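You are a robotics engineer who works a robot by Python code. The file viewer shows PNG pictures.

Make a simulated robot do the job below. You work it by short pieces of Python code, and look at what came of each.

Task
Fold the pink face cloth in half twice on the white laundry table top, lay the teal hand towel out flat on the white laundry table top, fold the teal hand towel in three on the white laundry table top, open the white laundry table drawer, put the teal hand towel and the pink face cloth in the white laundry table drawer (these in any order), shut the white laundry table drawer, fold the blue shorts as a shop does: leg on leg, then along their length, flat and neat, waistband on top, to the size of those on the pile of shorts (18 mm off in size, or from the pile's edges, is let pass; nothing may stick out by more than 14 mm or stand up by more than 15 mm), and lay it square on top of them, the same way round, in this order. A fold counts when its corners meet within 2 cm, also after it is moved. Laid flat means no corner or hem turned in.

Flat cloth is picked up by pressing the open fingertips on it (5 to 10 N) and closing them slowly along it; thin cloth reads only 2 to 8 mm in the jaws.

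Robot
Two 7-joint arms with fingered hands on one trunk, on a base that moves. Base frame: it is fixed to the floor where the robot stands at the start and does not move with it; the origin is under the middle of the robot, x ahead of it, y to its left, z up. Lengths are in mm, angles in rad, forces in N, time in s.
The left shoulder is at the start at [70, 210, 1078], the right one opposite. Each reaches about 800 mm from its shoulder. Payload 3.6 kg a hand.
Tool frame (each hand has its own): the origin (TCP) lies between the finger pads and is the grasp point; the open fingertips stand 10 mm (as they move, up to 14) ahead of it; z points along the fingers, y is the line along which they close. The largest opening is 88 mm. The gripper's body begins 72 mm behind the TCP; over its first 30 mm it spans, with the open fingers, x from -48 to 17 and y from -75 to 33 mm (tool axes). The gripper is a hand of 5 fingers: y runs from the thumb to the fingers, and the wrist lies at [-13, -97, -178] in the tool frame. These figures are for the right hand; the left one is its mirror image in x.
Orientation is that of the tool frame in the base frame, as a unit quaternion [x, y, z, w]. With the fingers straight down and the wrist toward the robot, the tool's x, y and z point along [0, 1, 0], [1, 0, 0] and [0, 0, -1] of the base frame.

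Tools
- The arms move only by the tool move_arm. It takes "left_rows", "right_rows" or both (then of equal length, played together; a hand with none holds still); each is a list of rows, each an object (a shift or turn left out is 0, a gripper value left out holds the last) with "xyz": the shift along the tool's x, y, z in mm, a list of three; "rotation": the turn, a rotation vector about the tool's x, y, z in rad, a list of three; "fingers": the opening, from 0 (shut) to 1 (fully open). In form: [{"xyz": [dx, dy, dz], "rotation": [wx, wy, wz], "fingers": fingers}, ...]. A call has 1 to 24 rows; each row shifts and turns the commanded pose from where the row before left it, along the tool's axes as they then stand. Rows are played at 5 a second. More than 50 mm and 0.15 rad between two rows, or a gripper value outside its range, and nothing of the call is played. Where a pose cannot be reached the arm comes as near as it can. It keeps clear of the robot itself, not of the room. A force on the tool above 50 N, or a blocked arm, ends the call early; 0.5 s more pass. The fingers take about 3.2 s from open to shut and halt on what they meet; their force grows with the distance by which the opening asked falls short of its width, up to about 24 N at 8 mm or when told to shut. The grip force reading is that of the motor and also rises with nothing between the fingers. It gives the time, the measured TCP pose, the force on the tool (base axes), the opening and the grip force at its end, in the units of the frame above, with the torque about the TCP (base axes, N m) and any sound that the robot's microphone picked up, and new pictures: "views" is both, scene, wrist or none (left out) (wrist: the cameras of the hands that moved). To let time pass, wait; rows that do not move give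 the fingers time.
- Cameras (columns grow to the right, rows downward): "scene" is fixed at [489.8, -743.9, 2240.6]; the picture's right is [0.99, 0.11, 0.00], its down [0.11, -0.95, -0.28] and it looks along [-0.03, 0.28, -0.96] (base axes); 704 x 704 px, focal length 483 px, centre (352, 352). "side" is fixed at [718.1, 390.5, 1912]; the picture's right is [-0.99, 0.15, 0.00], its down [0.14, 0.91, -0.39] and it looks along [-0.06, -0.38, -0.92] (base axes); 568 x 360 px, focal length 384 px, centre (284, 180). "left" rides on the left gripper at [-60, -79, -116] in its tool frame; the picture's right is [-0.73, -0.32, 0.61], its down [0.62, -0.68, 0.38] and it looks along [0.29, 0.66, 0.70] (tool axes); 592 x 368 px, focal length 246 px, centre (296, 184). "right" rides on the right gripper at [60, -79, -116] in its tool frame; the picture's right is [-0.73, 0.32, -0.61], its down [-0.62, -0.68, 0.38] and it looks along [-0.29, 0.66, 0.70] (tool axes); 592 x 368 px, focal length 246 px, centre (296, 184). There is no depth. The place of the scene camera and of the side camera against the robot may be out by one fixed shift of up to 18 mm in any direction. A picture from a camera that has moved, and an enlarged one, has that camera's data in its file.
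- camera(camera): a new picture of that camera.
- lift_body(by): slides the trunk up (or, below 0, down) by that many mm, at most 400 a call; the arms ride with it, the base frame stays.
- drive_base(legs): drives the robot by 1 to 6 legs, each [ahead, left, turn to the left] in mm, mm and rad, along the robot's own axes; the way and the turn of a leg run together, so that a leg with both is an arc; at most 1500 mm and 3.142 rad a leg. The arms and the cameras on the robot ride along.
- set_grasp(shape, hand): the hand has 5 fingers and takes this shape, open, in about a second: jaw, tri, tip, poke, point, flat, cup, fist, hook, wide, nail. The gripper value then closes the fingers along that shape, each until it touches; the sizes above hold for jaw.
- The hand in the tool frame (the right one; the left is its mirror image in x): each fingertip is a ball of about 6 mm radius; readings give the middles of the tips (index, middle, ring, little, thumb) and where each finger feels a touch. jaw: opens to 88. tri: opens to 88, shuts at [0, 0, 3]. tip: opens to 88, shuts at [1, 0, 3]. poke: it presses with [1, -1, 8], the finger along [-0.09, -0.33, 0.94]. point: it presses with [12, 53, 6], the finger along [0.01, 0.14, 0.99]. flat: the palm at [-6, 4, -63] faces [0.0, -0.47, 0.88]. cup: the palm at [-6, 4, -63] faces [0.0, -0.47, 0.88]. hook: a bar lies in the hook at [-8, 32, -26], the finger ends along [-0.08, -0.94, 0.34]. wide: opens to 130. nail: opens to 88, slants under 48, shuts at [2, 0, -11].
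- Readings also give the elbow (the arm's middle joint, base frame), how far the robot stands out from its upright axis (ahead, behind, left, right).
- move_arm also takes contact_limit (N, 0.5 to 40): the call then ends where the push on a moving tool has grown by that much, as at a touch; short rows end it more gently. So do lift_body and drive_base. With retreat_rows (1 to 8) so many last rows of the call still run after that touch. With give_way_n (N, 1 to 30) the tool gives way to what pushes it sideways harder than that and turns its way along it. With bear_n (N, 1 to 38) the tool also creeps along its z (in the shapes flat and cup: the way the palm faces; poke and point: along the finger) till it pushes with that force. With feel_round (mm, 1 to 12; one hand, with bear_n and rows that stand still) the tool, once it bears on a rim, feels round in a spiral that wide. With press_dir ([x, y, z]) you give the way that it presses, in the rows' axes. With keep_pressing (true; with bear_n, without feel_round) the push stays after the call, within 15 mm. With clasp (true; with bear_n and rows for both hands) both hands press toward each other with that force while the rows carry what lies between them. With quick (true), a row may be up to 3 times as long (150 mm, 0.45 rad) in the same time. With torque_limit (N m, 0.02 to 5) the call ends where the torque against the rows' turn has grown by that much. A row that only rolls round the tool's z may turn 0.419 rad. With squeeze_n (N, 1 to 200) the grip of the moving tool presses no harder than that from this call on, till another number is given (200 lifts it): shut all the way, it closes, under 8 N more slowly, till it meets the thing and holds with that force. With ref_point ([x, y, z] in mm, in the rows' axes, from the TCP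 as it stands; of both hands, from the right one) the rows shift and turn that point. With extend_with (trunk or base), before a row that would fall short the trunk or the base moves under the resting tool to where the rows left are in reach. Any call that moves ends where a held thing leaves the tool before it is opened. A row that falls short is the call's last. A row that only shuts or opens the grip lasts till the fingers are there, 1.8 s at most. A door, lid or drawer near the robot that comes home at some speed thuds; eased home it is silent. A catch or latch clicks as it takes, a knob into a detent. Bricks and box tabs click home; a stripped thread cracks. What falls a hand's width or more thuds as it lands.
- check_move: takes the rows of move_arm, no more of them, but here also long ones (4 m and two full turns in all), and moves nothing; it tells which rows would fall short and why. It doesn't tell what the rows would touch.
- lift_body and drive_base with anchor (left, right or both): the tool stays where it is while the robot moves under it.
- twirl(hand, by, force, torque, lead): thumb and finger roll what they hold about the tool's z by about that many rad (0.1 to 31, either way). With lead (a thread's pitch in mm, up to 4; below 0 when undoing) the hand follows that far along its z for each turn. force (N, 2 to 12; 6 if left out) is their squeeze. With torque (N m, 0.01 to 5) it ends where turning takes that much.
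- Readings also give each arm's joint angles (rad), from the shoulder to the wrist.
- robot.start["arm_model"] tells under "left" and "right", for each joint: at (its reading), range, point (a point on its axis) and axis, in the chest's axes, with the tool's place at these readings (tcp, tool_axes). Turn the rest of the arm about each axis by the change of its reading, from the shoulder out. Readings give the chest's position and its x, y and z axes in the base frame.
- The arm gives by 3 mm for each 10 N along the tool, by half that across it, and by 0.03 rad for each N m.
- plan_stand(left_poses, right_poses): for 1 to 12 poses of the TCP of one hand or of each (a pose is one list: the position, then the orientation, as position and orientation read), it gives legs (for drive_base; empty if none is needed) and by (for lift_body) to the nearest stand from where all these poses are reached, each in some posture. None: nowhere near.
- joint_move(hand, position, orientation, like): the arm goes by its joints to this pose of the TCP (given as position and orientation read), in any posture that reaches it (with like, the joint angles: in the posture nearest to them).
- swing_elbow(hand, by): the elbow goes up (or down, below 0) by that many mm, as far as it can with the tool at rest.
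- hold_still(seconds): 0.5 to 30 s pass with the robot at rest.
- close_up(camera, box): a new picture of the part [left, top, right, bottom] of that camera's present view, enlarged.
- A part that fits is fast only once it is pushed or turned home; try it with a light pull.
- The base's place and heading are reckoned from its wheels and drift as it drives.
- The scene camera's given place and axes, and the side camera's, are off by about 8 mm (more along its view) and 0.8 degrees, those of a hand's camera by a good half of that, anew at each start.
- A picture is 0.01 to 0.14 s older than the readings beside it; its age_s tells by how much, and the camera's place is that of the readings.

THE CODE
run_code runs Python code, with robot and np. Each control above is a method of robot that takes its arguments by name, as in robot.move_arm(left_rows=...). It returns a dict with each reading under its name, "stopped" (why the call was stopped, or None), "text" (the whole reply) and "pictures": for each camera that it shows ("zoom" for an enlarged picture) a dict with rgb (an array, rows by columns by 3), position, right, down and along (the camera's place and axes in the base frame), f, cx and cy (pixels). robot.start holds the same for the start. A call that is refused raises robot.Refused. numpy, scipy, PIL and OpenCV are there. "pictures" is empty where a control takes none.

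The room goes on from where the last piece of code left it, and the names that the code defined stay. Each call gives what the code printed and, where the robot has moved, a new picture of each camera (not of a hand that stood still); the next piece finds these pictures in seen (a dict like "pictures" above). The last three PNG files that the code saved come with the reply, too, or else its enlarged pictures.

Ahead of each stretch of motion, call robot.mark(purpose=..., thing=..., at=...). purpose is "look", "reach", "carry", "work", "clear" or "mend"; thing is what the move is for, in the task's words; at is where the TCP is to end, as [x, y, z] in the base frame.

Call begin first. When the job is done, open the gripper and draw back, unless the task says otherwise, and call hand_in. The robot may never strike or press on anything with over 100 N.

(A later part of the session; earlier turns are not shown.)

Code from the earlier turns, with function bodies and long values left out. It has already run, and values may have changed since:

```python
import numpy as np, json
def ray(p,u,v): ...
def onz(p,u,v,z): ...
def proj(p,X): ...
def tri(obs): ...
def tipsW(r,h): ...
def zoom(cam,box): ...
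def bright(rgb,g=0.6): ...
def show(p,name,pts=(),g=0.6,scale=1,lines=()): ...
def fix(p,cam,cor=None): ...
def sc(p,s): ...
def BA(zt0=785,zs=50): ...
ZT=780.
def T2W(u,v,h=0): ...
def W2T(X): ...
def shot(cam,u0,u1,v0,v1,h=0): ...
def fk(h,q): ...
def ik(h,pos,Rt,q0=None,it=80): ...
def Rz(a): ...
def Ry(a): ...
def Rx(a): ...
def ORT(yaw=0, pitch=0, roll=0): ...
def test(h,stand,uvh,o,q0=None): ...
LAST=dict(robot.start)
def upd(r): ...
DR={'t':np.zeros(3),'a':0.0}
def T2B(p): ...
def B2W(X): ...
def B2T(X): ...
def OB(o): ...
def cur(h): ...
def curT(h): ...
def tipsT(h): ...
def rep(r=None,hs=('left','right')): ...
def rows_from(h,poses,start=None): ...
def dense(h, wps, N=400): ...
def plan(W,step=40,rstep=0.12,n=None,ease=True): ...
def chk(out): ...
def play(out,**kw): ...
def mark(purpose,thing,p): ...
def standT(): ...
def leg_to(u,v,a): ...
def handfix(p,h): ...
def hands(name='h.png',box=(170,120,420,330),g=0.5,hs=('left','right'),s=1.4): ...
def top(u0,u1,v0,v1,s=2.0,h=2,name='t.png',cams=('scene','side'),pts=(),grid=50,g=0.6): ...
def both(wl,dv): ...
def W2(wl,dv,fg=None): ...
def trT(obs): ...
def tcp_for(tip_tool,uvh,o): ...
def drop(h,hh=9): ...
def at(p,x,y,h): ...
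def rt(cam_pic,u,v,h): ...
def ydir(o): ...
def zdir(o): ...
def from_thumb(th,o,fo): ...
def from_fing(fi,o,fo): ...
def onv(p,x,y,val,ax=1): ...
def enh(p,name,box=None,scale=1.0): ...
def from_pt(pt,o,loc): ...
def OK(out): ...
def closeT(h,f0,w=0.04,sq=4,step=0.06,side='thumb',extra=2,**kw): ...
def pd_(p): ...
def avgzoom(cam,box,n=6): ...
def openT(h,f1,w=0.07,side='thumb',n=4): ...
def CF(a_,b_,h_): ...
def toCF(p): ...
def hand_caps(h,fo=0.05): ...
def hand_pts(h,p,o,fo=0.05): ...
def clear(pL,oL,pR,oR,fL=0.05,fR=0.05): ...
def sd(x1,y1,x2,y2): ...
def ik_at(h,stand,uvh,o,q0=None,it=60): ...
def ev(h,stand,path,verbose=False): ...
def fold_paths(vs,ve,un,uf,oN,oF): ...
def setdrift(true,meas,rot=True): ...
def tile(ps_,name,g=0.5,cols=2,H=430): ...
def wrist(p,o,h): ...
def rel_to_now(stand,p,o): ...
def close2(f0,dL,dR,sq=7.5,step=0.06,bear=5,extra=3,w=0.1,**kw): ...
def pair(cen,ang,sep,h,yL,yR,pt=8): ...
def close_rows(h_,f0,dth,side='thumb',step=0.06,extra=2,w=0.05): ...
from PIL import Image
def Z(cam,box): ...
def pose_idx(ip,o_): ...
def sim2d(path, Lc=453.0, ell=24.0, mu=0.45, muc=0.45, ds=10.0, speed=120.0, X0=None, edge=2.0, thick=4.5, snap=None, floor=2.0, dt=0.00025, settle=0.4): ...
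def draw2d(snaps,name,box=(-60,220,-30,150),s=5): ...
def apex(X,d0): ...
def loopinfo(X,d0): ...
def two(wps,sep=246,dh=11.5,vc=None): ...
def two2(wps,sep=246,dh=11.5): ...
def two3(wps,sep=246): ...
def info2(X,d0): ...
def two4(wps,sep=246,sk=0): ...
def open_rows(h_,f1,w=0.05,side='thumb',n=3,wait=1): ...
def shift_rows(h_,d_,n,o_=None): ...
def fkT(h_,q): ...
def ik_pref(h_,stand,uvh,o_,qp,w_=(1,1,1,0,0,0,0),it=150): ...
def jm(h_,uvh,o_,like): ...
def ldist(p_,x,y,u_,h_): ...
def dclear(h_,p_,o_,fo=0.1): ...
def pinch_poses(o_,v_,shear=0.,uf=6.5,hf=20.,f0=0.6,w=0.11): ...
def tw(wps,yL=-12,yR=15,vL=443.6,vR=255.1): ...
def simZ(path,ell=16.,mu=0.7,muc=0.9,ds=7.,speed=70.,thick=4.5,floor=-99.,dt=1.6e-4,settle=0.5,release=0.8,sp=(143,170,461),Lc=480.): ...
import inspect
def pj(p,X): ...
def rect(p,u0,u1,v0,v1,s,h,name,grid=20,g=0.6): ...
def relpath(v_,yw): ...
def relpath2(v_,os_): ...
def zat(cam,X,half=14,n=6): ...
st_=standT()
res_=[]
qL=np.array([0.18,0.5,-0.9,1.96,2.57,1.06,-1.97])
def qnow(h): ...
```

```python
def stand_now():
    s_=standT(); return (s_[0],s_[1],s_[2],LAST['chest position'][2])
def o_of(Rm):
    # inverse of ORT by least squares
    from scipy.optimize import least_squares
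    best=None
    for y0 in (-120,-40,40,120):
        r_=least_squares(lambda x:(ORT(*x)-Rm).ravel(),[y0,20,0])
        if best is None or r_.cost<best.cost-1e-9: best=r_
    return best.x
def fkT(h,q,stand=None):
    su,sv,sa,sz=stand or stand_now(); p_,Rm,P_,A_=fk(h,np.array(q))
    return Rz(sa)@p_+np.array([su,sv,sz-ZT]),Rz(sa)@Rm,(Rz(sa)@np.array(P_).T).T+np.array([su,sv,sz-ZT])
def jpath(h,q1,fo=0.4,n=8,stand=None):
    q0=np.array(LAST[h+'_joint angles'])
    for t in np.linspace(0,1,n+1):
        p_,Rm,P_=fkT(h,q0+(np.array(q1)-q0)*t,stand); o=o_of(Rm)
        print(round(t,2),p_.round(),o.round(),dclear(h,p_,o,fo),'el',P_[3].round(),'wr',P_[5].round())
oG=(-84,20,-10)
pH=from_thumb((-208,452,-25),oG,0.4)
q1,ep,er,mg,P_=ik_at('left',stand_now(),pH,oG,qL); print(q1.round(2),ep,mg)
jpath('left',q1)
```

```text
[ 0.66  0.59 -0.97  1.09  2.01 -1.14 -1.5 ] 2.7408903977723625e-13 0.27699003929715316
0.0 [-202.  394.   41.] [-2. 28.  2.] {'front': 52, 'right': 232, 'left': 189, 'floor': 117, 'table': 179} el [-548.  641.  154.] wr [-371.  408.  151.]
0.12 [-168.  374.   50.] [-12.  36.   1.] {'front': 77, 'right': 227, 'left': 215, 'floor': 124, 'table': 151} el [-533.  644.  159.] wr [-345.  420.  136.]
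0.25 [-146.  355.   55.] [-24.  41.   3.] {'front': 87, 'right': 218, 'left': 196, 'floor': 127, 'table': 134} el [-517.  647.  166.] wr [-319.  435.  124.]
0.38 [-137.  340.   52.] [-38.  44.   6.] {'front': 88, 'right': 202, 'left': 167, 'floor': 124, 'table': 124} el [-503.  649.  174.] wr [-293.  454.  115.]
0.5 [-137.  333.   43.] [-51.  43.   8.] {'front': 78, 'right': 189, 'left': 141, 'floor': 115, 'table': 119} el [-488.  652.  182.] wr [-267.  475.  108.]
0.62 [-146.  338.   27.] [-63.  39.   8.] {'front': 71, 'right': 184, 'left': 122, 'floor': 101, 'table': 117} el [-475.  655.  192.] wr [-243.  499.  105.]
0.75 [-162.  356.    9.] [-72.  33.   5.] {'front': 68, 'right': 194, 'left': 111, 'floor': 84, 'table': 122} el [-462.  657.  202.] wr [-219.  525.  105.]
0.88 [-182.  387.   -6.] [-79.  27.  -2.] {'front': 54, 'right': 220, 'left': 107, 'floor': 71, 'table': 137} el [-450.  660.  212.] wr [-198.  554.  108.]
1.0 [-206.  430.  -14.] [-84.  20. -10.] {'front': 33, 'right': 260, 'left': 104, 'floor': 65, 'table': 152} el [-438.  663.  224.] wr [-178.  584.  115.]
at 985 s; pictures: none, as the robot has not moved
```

```python
mark('reach','teal hand towel',from_thumb((-214,431,-78),oG,0.4))
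pH=from_thumb((-210,452,-45),oG,0.36)
q1,ep,er,mg,P_=ik_at('left',stand_now(),pH,oG,q1)
r=jm('left',pH,oG,q1); rep(r,['left']); print(tipsT('left').round(1))
pl=avgzoom('left',(200,120,480,340),4); q1s=zat('side',(-215,438,-70),half=20,n=4); q2s=zat('scene',(-215,438,-70),half=20,n=4)
tile([pl,q1s,q2s],'a.png',H=560,g=0.6)
```

```text
left T [-208.   432.2  -34.6] o [-83.9  20.2  -9.8] F [0.5, 1.2, 0.0] w 30.0 g 0.0 q [ 0.64  0.59 -1.    1.06  2.05 -1.11 -1.56]
t 987.6 chest z 1205.8
[[-211.1  410.4  -28.8]
 [-195.6  410.3  -32. ]
 [-182.8  412.8  -31.3]
 [-169.9  415.3  -22.5]
 [-211.4  453.2  -44.6]]
at 988 s; pictures: scene, left, side, a.png
```

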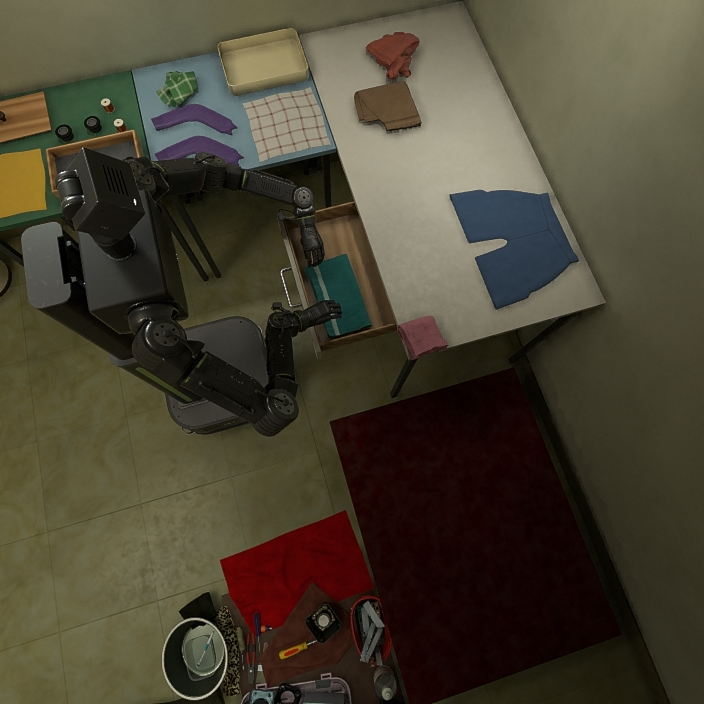

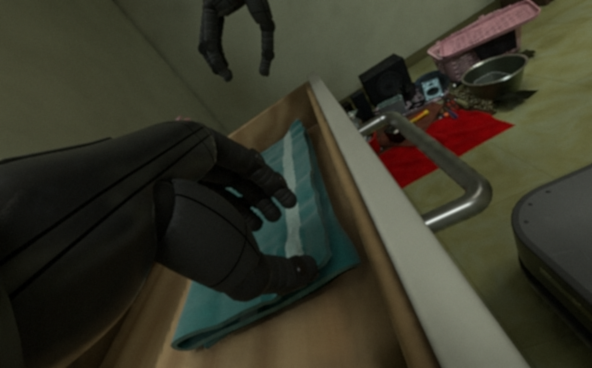

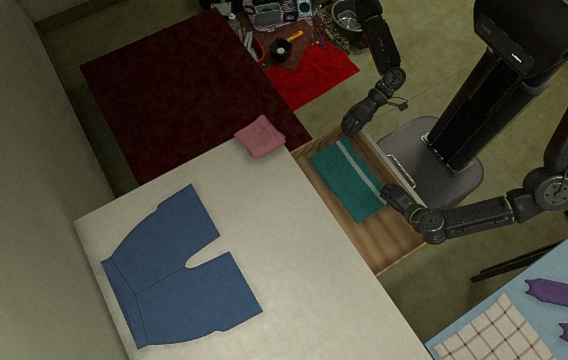

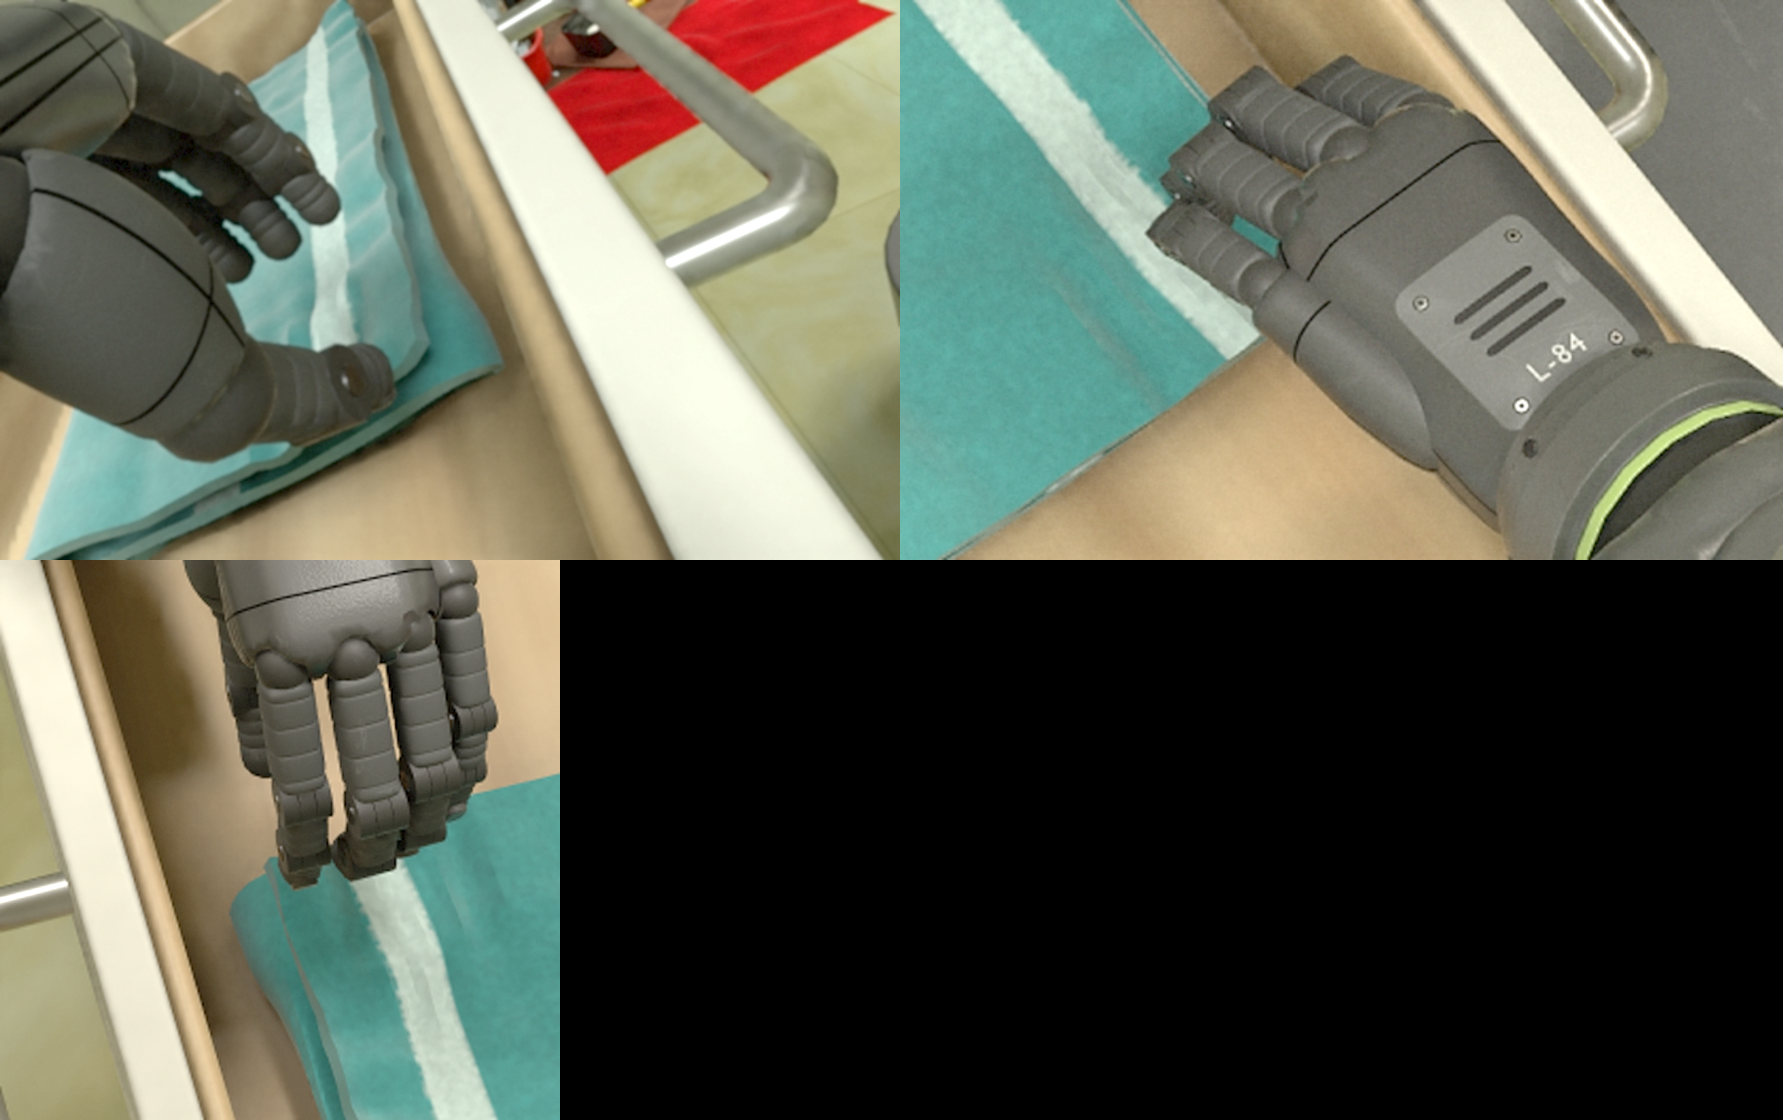

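```python
pl2=avgzoom('left',(290,235,390,305),6)
def showT(p,name,pts,g=0.6,scale=2): show(p,name,[T2W(*x) for x in pts],g=g,scale=scale)
showT(pl2,'a.png',[(-218.9,433.2,-68.4),(-230.8,433.3,-91.9),tuple(tipsT('left')[4])])
pl3=avgzoom('left',(160,290,260,360),6); showT(pl3,'b.png',[(-70.8,443.3,-81.3),(-90.8,442.6,-97)])
```

```text
at 988 s; pictures: a.png, b.png
```

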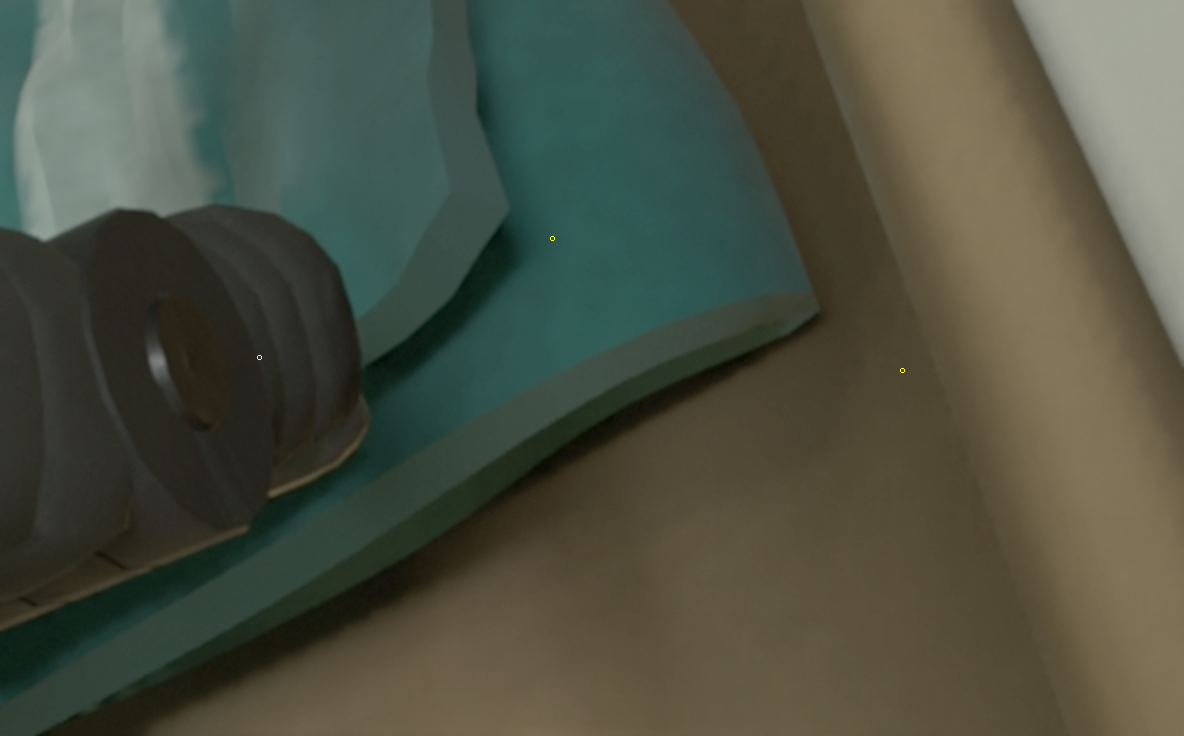

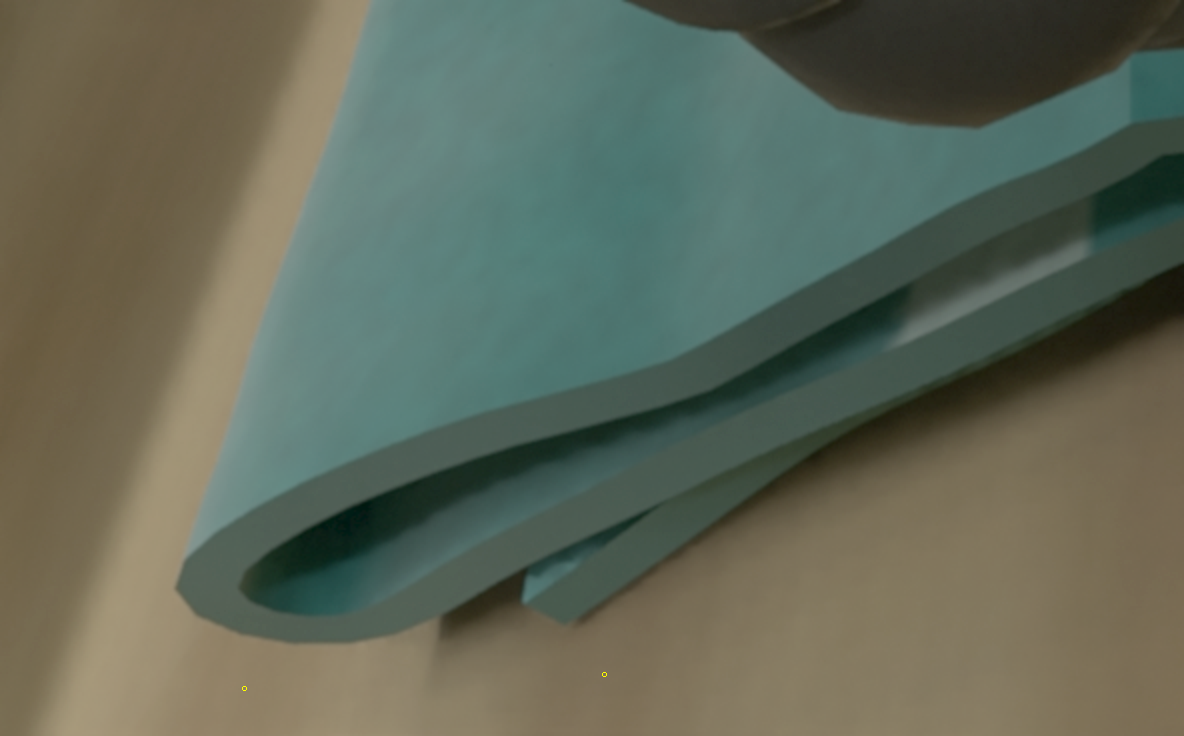

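```python
from scipy.optimize import least_squares
obs=[(pl2,(-218.9,433.2,-68.4),(450/2,195/2)),(pl2,(-230.8,433.3,-91.9),(818/2,310/2)),(pl3,(-70.8,443.3,-81.3),(178/2,585/2)),(pl3,(-90.8,442.6,-97),(545/2,608/2))]
def res(d): return np.concatenate([pj(p,np.array(X)+d)-np.array(x) for p,X,x in obs]+[d*np.array([0.5,0.5,2.0])])
r_=least_squares(res,[0,0,0]); print(r_.x.round(1),r_.fun.round(0))
tp=tipsT('left')
s1=zat('scene',tp[0],half=12,n=4); s2=zat('side',tp[0],half=12,n=4)
showT(s1,'a.png',[tuple(x) for x in tp],scale=1); showT(s2,'b.png',[tuple(x) for x in tp],scale=1.5)
print(DR)
```

```text
[ 4.1 -4.6  3.3] [  1. -10.  -9.  -1.   8.  17.   2.  -1.   2.  -2.   7.]
{'t': array([-4.836, -1.89 ,  0.   ]), 'a': 0.0}
at 988 s; pictures: a.png, b.png
```

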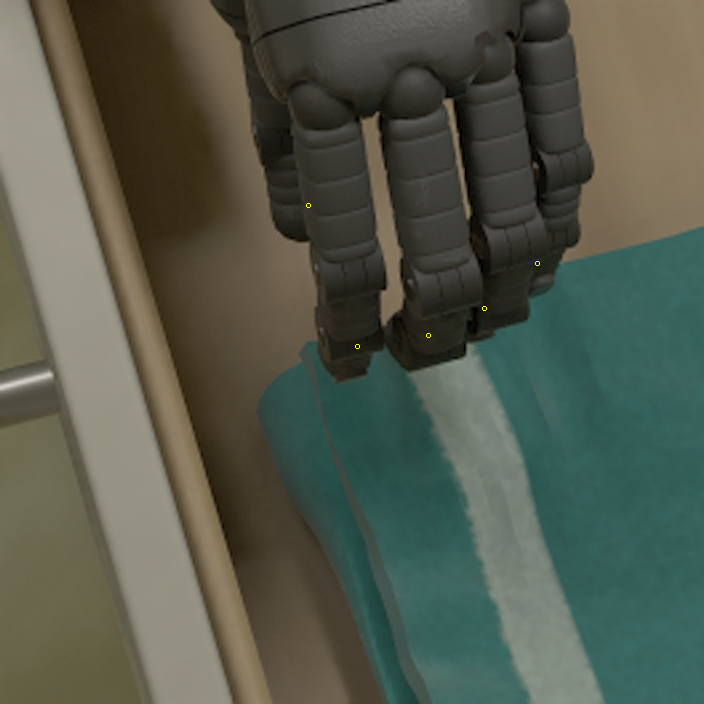

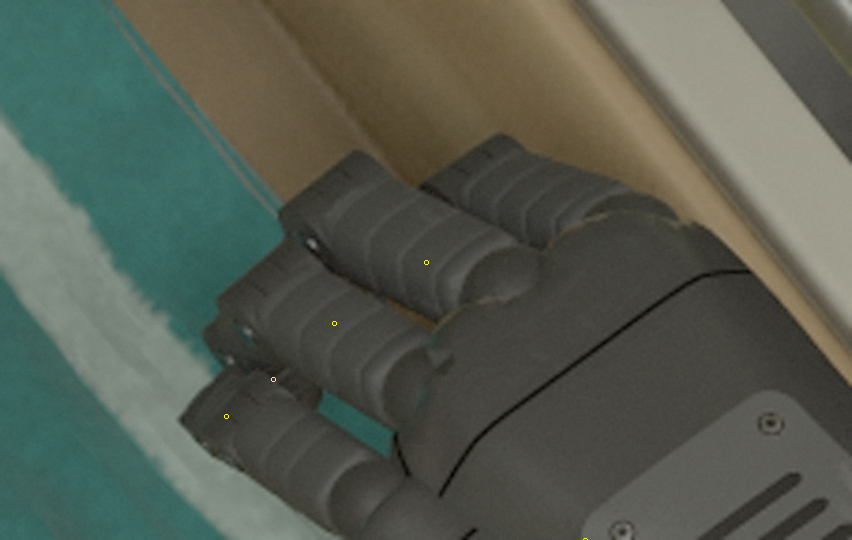

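```python
fo=0.34
off=tipsT('left')[4]-curT('left')[0]
oG=(-84,22,-10)
th0=tipsT('left')[4]; corr=th0-( np.array(curT('left')[0])-(6.5+44*fo)*ydir((-84,20,-10))+2.5*zdir((-84,20,-10)) ); print(corr)
W_={'left':[(from_thumb(np.array(t)-corr,oG,fo),oG,None) for t in [(-210,448,-68),(-210,441,-77.5),(-210,428,-77.5)]]}
print([dclear('left',w[0],w[1],fo) for w in W_['left']])
out=plan(W_,step=10)
if OK(out):
    r=play(out); rep(r,['left']); print(tipsT('left').round(1))
    pl=avgzoom('left',(250,180,410,310),4); q2s=zat('scene',(-215,433,-70),half=12,n=4)
    tile([pl,q2s],'a.png',H=620,g=0.6)
```

```text
[-1.396  1.815 -0.287]
[{'front': 29, 'right': 252, 'left': 57, 'floor': 23, 'table': 146}, {'front': 29, 'right': 244, 'left': 51, 'floor': 13, 'table': 144}, {'front': 29, 'right': 231, 'left': 55, 'floor': 13, 'table': 144}]
7 rows: every row is in reach
left fingertips at the last pose, as now bent (base frame): [[321.0, -40.0, 719.0], [335.0, -34.0, 716.0], [346.0, -27.0, 717.0], [358.0, -19.0, 725.0], [306.0, -1.0, 702.0]]
left T [-206.8  407.3  -67.4] o [-84.2  21.7 -10.2] F [0.8, 0.8, 0.1] w 30.0 g 0.1 q [ 0.64  0.45 -0.98  0.85  2.05 -1.14 -1.68]
t 989.5 chest z 1205.7
[[-210.   385.7  -61. ]
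 [-194.6  385.4  -64.2]
 [-181.8  387.8  -63.7]
 [-168.8  390.5  -54.9]
 [-210.1  428.   -77.9]]
at 990 s; pictures: scene, left, side, a.png
```

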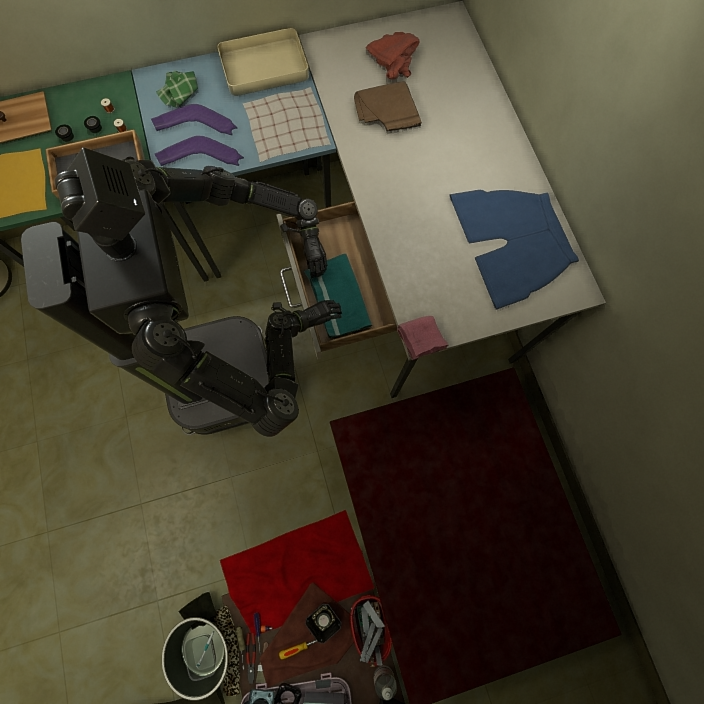

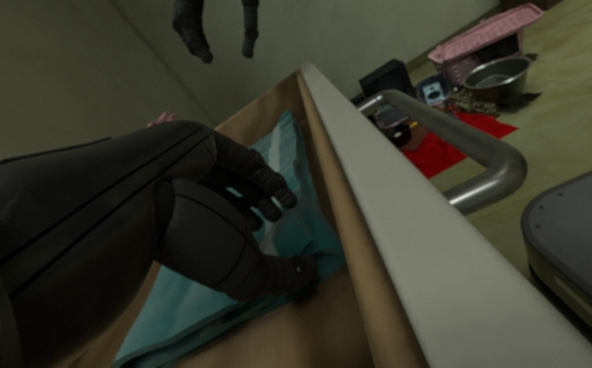

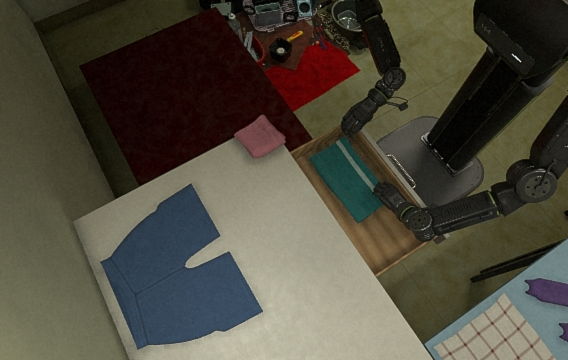

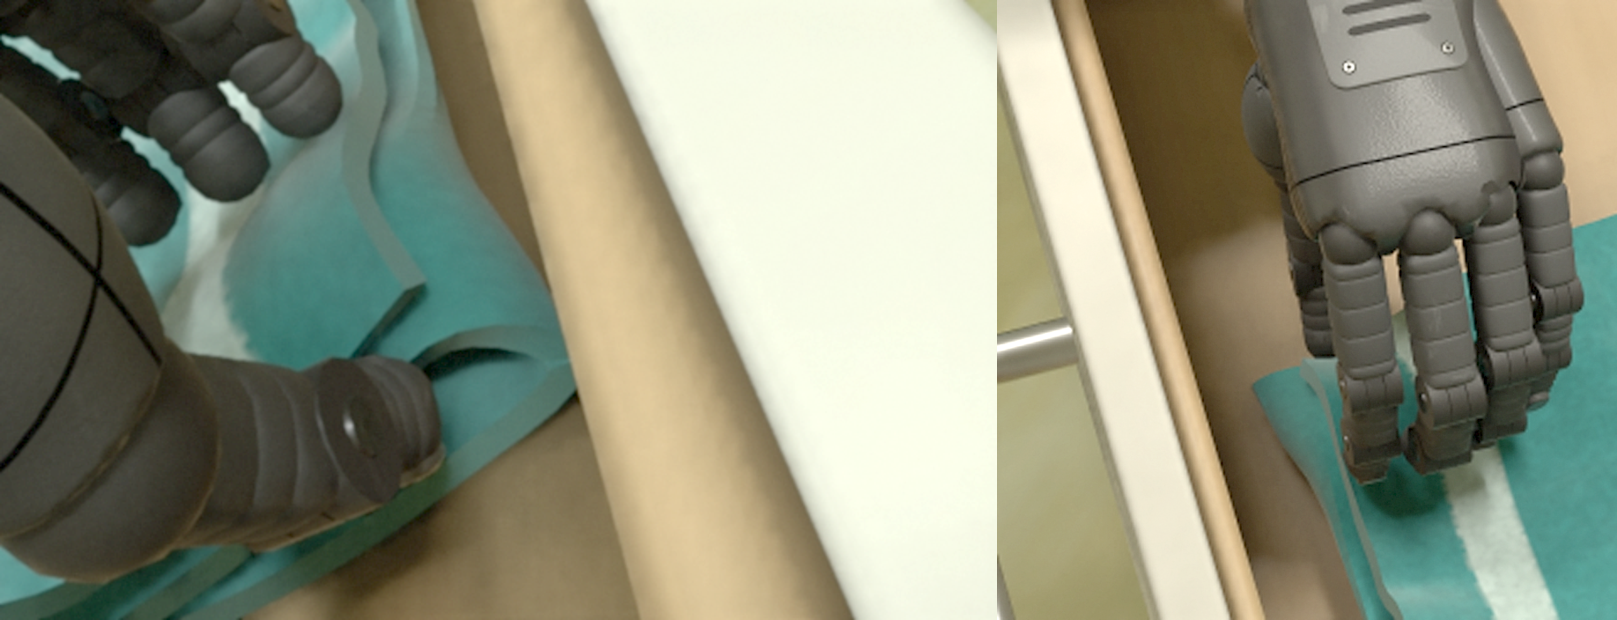

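```python
mark('work','teal hand towel',(-226,425,-62))
rows=close_rows('left',0.34,(0,5,7),side='thumb',step=0.07,extra=1,w=0.07)
r=play({'left_rows':rows},squeeze_n=4); rep(r,['left']); print(tipsT('left').round(1))
pl=avgzoom('left',(250,180,410,310),4); q2s=zat('scene',(-215,433,-70),half=12,n=4)
tile([pl,q2s],'a.png',H=620,g=0.6)
```

```text
left T [-208.2  423.3  -64.2] o [-84.3  21.8 -10.2] F [1.2, 1.3, 0.6] w 14.4 g 4.2 q [ 0.63  0.48 -0.97  0.87  2.05 -1.16 -1.69]
t 991.6 chest z 1205.7
[[-212.   412.2  -60.9]
 [-197.1  411.9  -62.7]
 [-184.7  415.7  -64.8]
 [-170.2  419.2  -56.7]
 [-208.7  429.7  -67.8]]
at 992 s; pictures: scene, left, side, a.png
```

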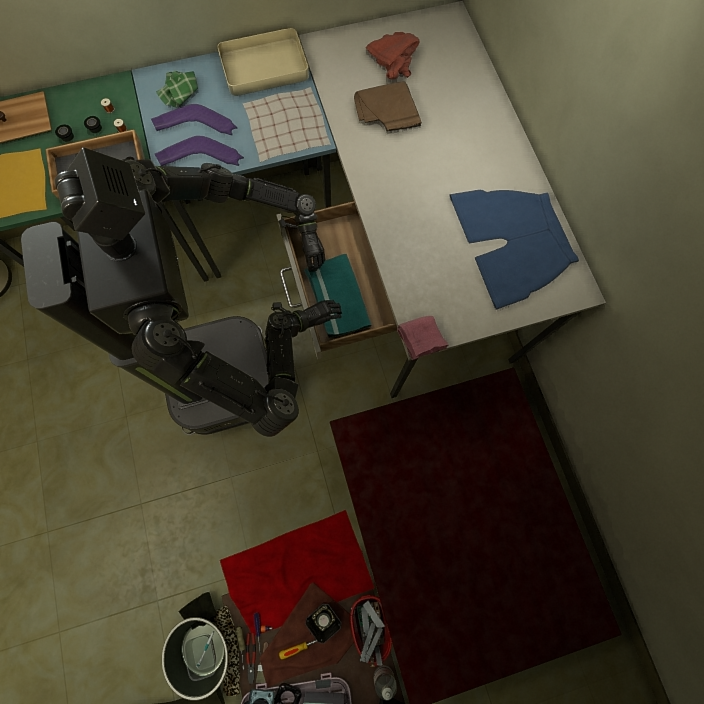

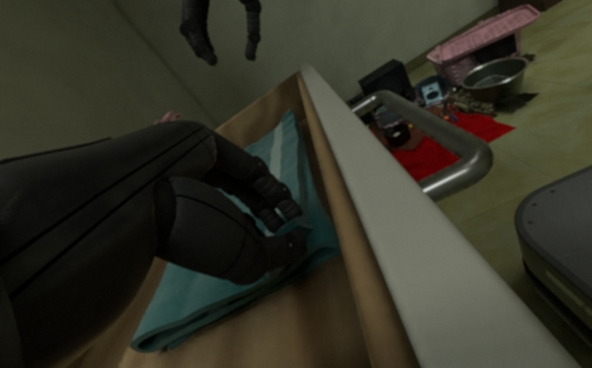

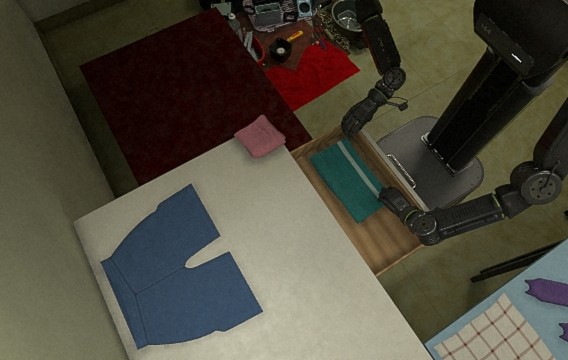

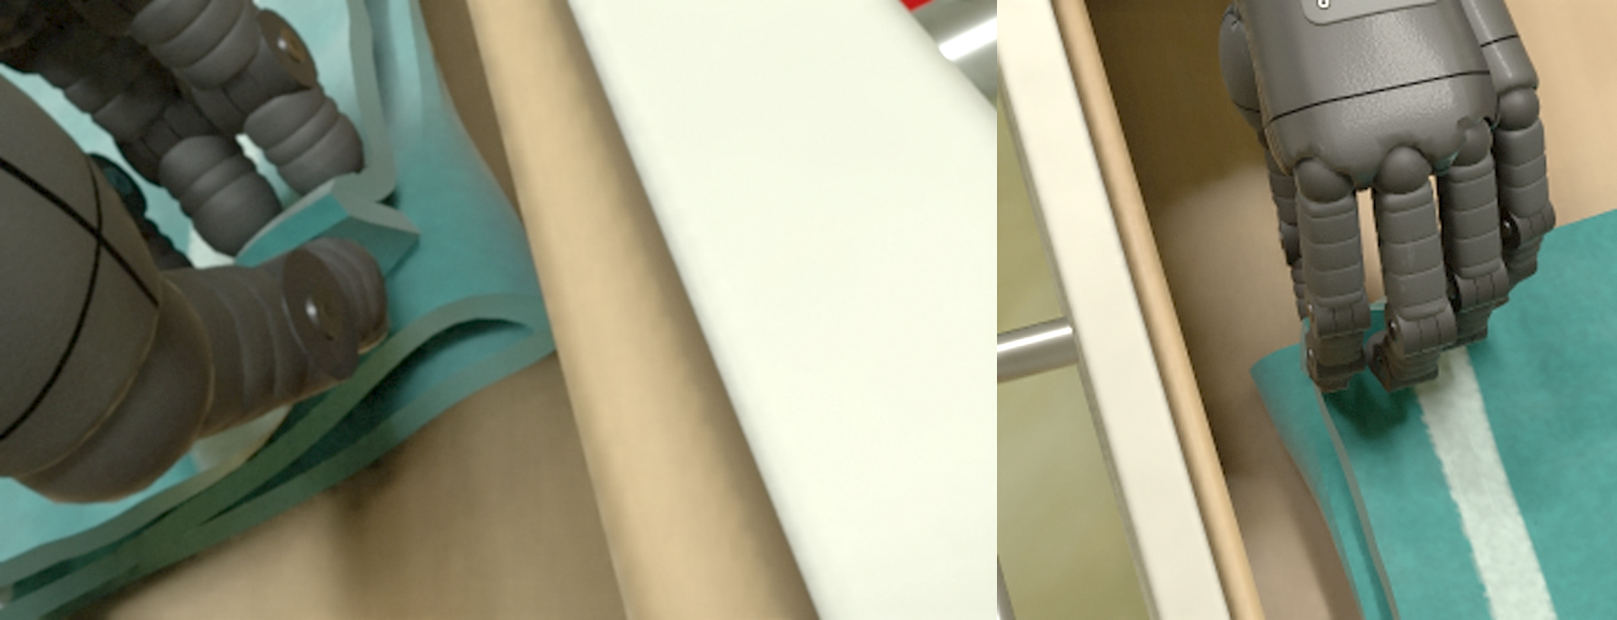

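```python
p0,o0=curT('left')
W_={'left':[(p0+[-4,0,8],tuple(o0),None),(p0+[-16,1,7],tuple(o0),None)]}
print([dclear('left',w[0],w[1],0.15) for w in W_['left']])
out=plan(W_,step=7)
if OK(out):
    r=play(out); rep(r,['left']); print(tipsT('left').round(1))
    pl=avgzoom('left',(120,190,400,368),4); q2s=zat('scene',(-215,433,-70),half=12,n=4); p3=avgzoom('side',(350,205,380,235),6)
    tile([pl,q2s,p3],'a.png',H=560,g=0.6)
```

```text
[{'front': 24, 'right': 251, 'left': 60, 'floor': 27, 'table': 151}, {'front': 12, 'right': 252, 'left': 59, 'floor': 26, 'table': 163}]
5 rows: every row is in reach
left fingertips at the last pose, as now bent (base frame): [[294.0, -22.0, 725.0], [308.0, -16.0, 723.0], [317.0, -6.0, 722.0], [330.0, 1.0, 729.0], [290.0, -4.0, 719.0]]
left T [-223.8  424.8  -57.5] o [-84.1  21.7 -10.1] F [1.2, 1.8, 0.5] w 13.8 g 4.0 q [ 0.58  0.55 -0.96  1.01  2.04 -1.12 -1.63]
t 993.1 chest z 1205.7
[[-228.6  412.8  -55.8]
 [-212.7  413.5  -56. ]
 [-200.3  417.4  -58.1]
 [-185.8  420.9  -50. ]
 [-224.3  431.2  -61.1]]
at 993 s; pictures: scene, left, side, a.png
```

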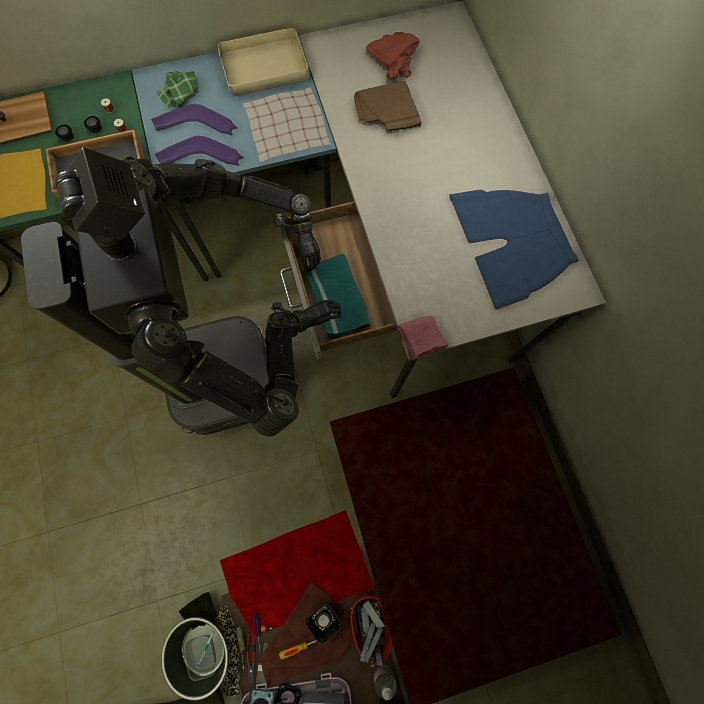

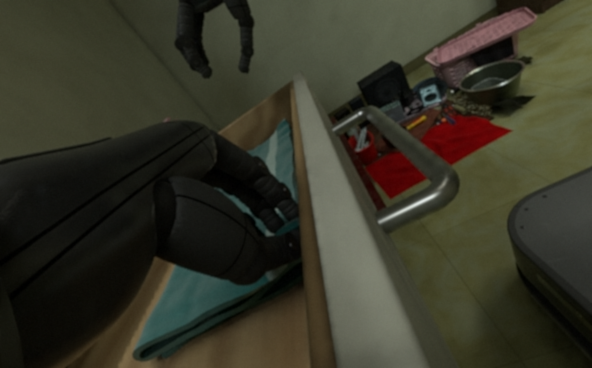

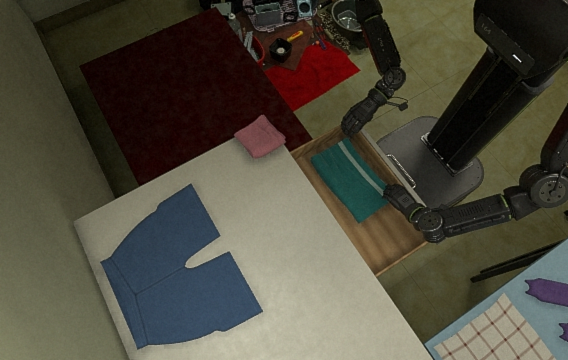

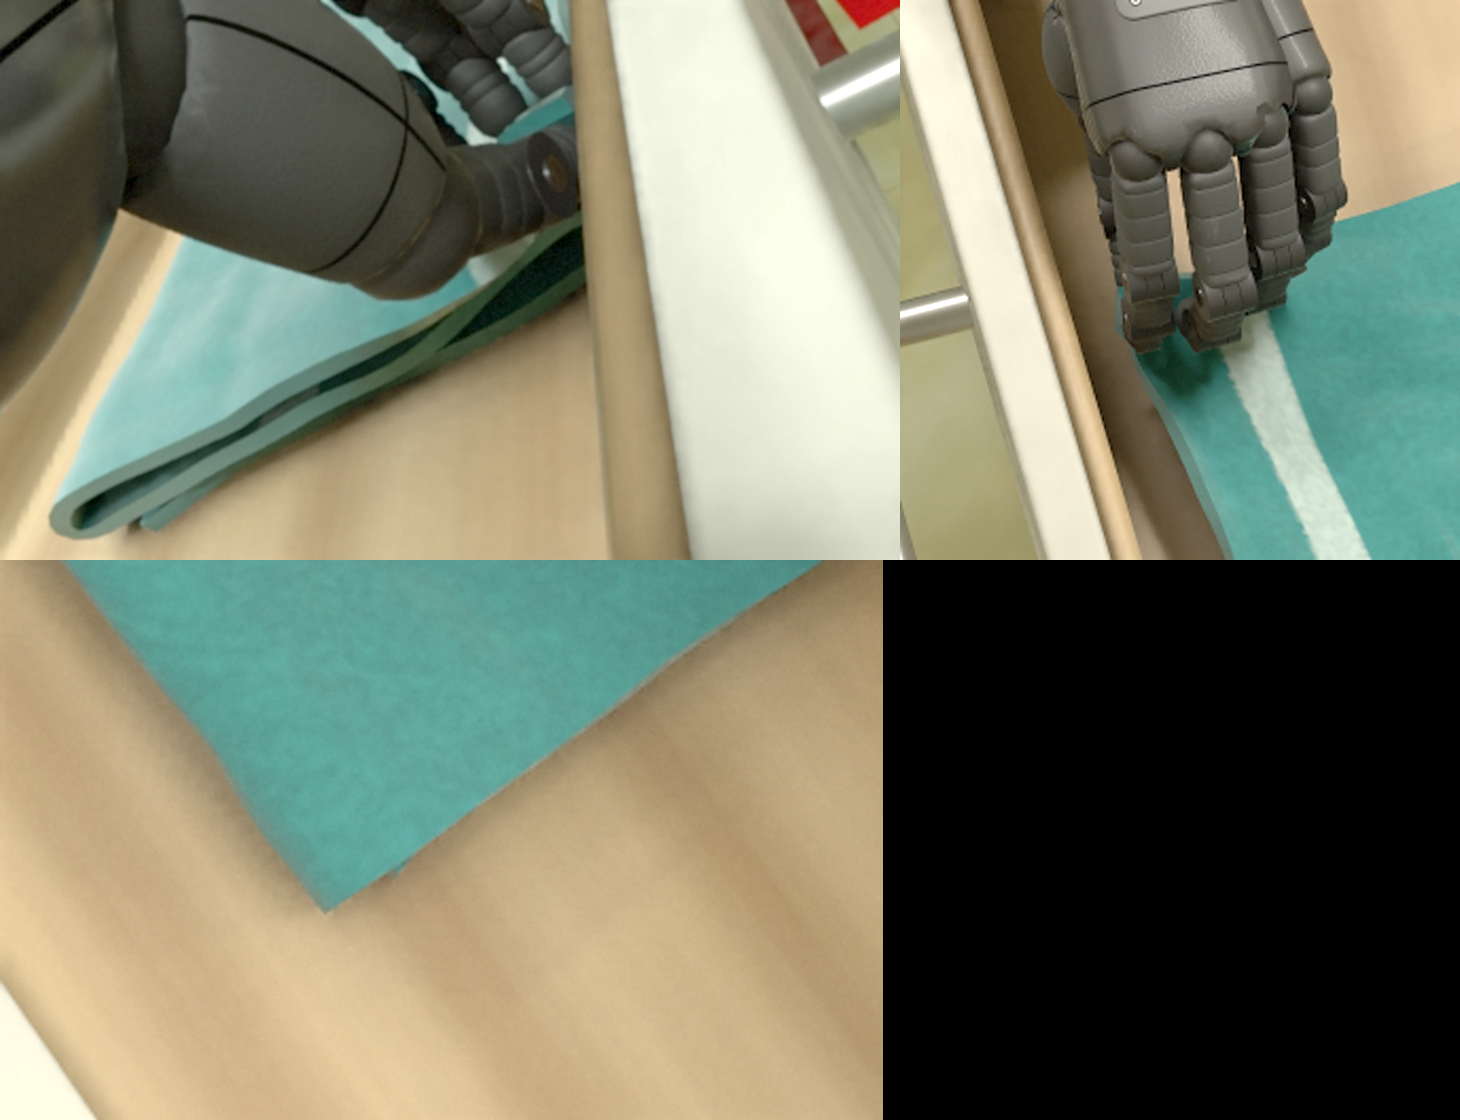

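```python
p0,o0=curT('left')
W_={'left':[(p0+[-3,-1,14],tuple(o0),None),(p0+[-5,-2,2],tuple(o0),None),(p0+[-4,-2,-10],tuple(o0),None)]}
print([dclear('left',w[0],w[1],0.15) for w in W_['left']])
out=plan(W_,step=9)
if OK(out):
    r=play(out); rep(r,['left'])
    mark('clear','teal hand towel',(-215,440,-20))
    r=play({'left_rows':open_rows('left',0.45,w=0.16,side='finger',n=3,wait=1)+shift_rows('left',(10,4,35),3)}); rep(r,['left'])
    pl=avgzoom('left',(120,190,400,368),4); q2s=zat('scene',(-215,433,-70),half=12,n=4); p3=avgzoom('side',(350,205,380,235),6)
    tile([pl,q2s,p3],'a.png',H=560,g=0.6)
```

```text
[{'front': 10, 'right': 253, 'left': 73, 'floor': 40, 'table': 168}, {'front': 7, 'right': 250, 'left': 62, 'floor': 28, 'table': 168}, {'front': 8, 'right': 250, 'left': 50, 'floor': 16, 'table': 165}]
7 rows: every row is in reach
left fingertips at the last pose, as now bent (base frame): [[291.0, -25.0, 715.0], [305.0, -19.0, 714.0], [314.0, -10.0, 712.0], [327.0, -2.0, 719.0], [287.0, -7.0, 709.0]]
left T [-228.2  422.6  -67. ] o [-84.2  21.8 -10.2] F [0.7, 1.4, 0.7] w 13.8 g 3.6 q [ 0.56  0.53 -0.95  0.99  2.03 -1.12 -1.66]
t 994.8 chest z 1205.7
left T [-219.6  438.9  -37. ] o [-84.2  21.7 -10.2] F [0.5, 2.2, 0.2] w 38.1 g 0.0 q [ 0.6   0.61 -0.96  1.08  2.06 -1.13 -1.59]
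t 996.6 chest z 1204.9
at 997 s; pictures: scene, left, side, a.png
```

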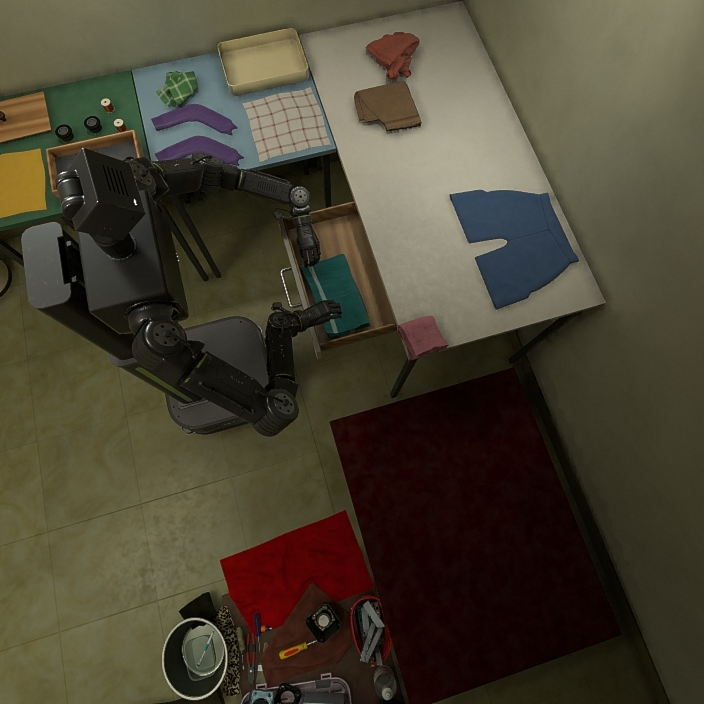

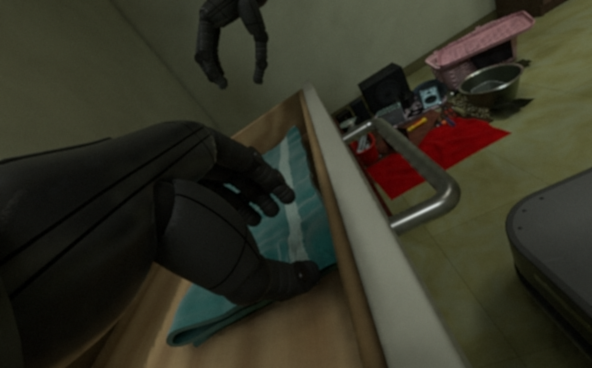

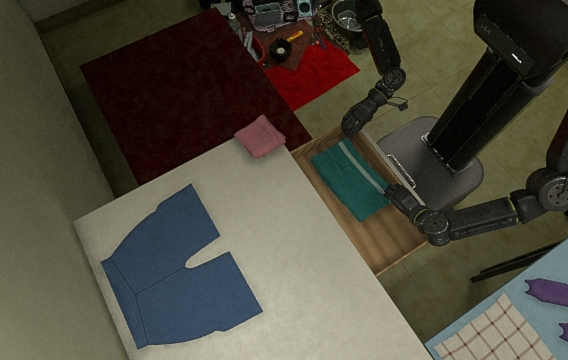

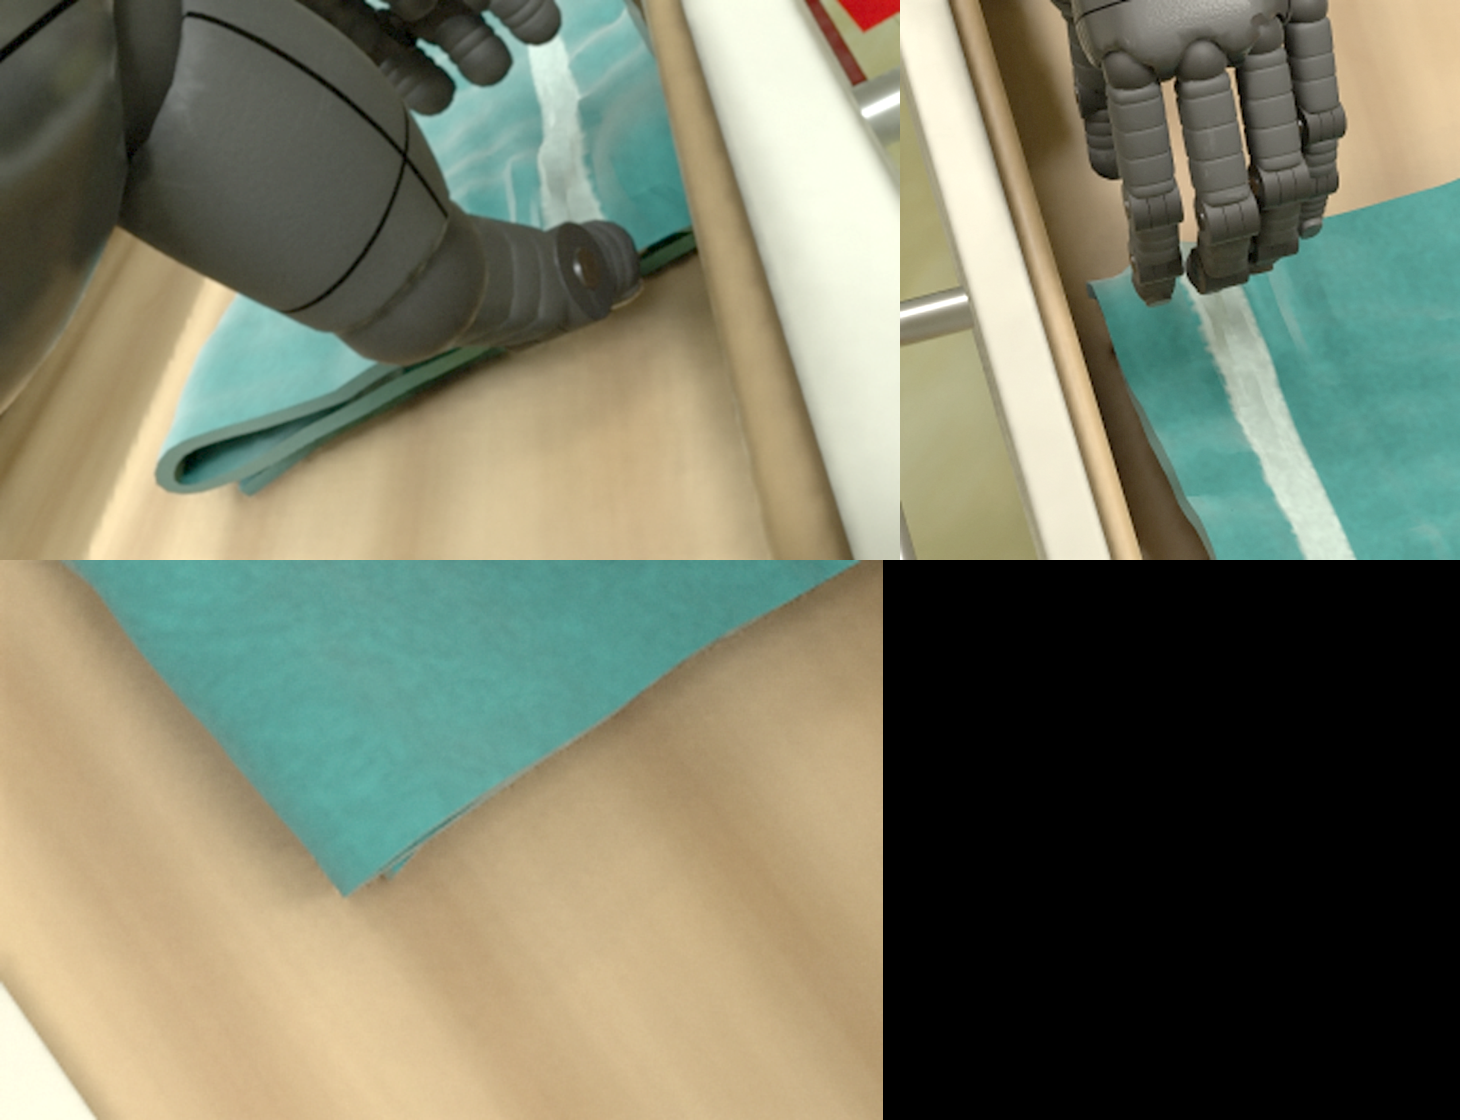

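```python
k1=avgzoom('scene',(390,308,455,368),6); k2=avgzoom('side',(228,108,292,164),6)
tile([k1,k2],'a.png',H=760,g=0.6)
im1=rect(k1,-30,150,-40,140,4.2,10,None); im2=rect(k2,-30,150,-40,140,4.2,10,None)
o_=Image.new('RGB',(im1.width*2,im1.height)); o_.paste(im1,(0,0)); o_.paste(im2,(im1.width,0)); o_.save('b.png')
```

```text
at 997 s; pictures: a.png, b.png
```

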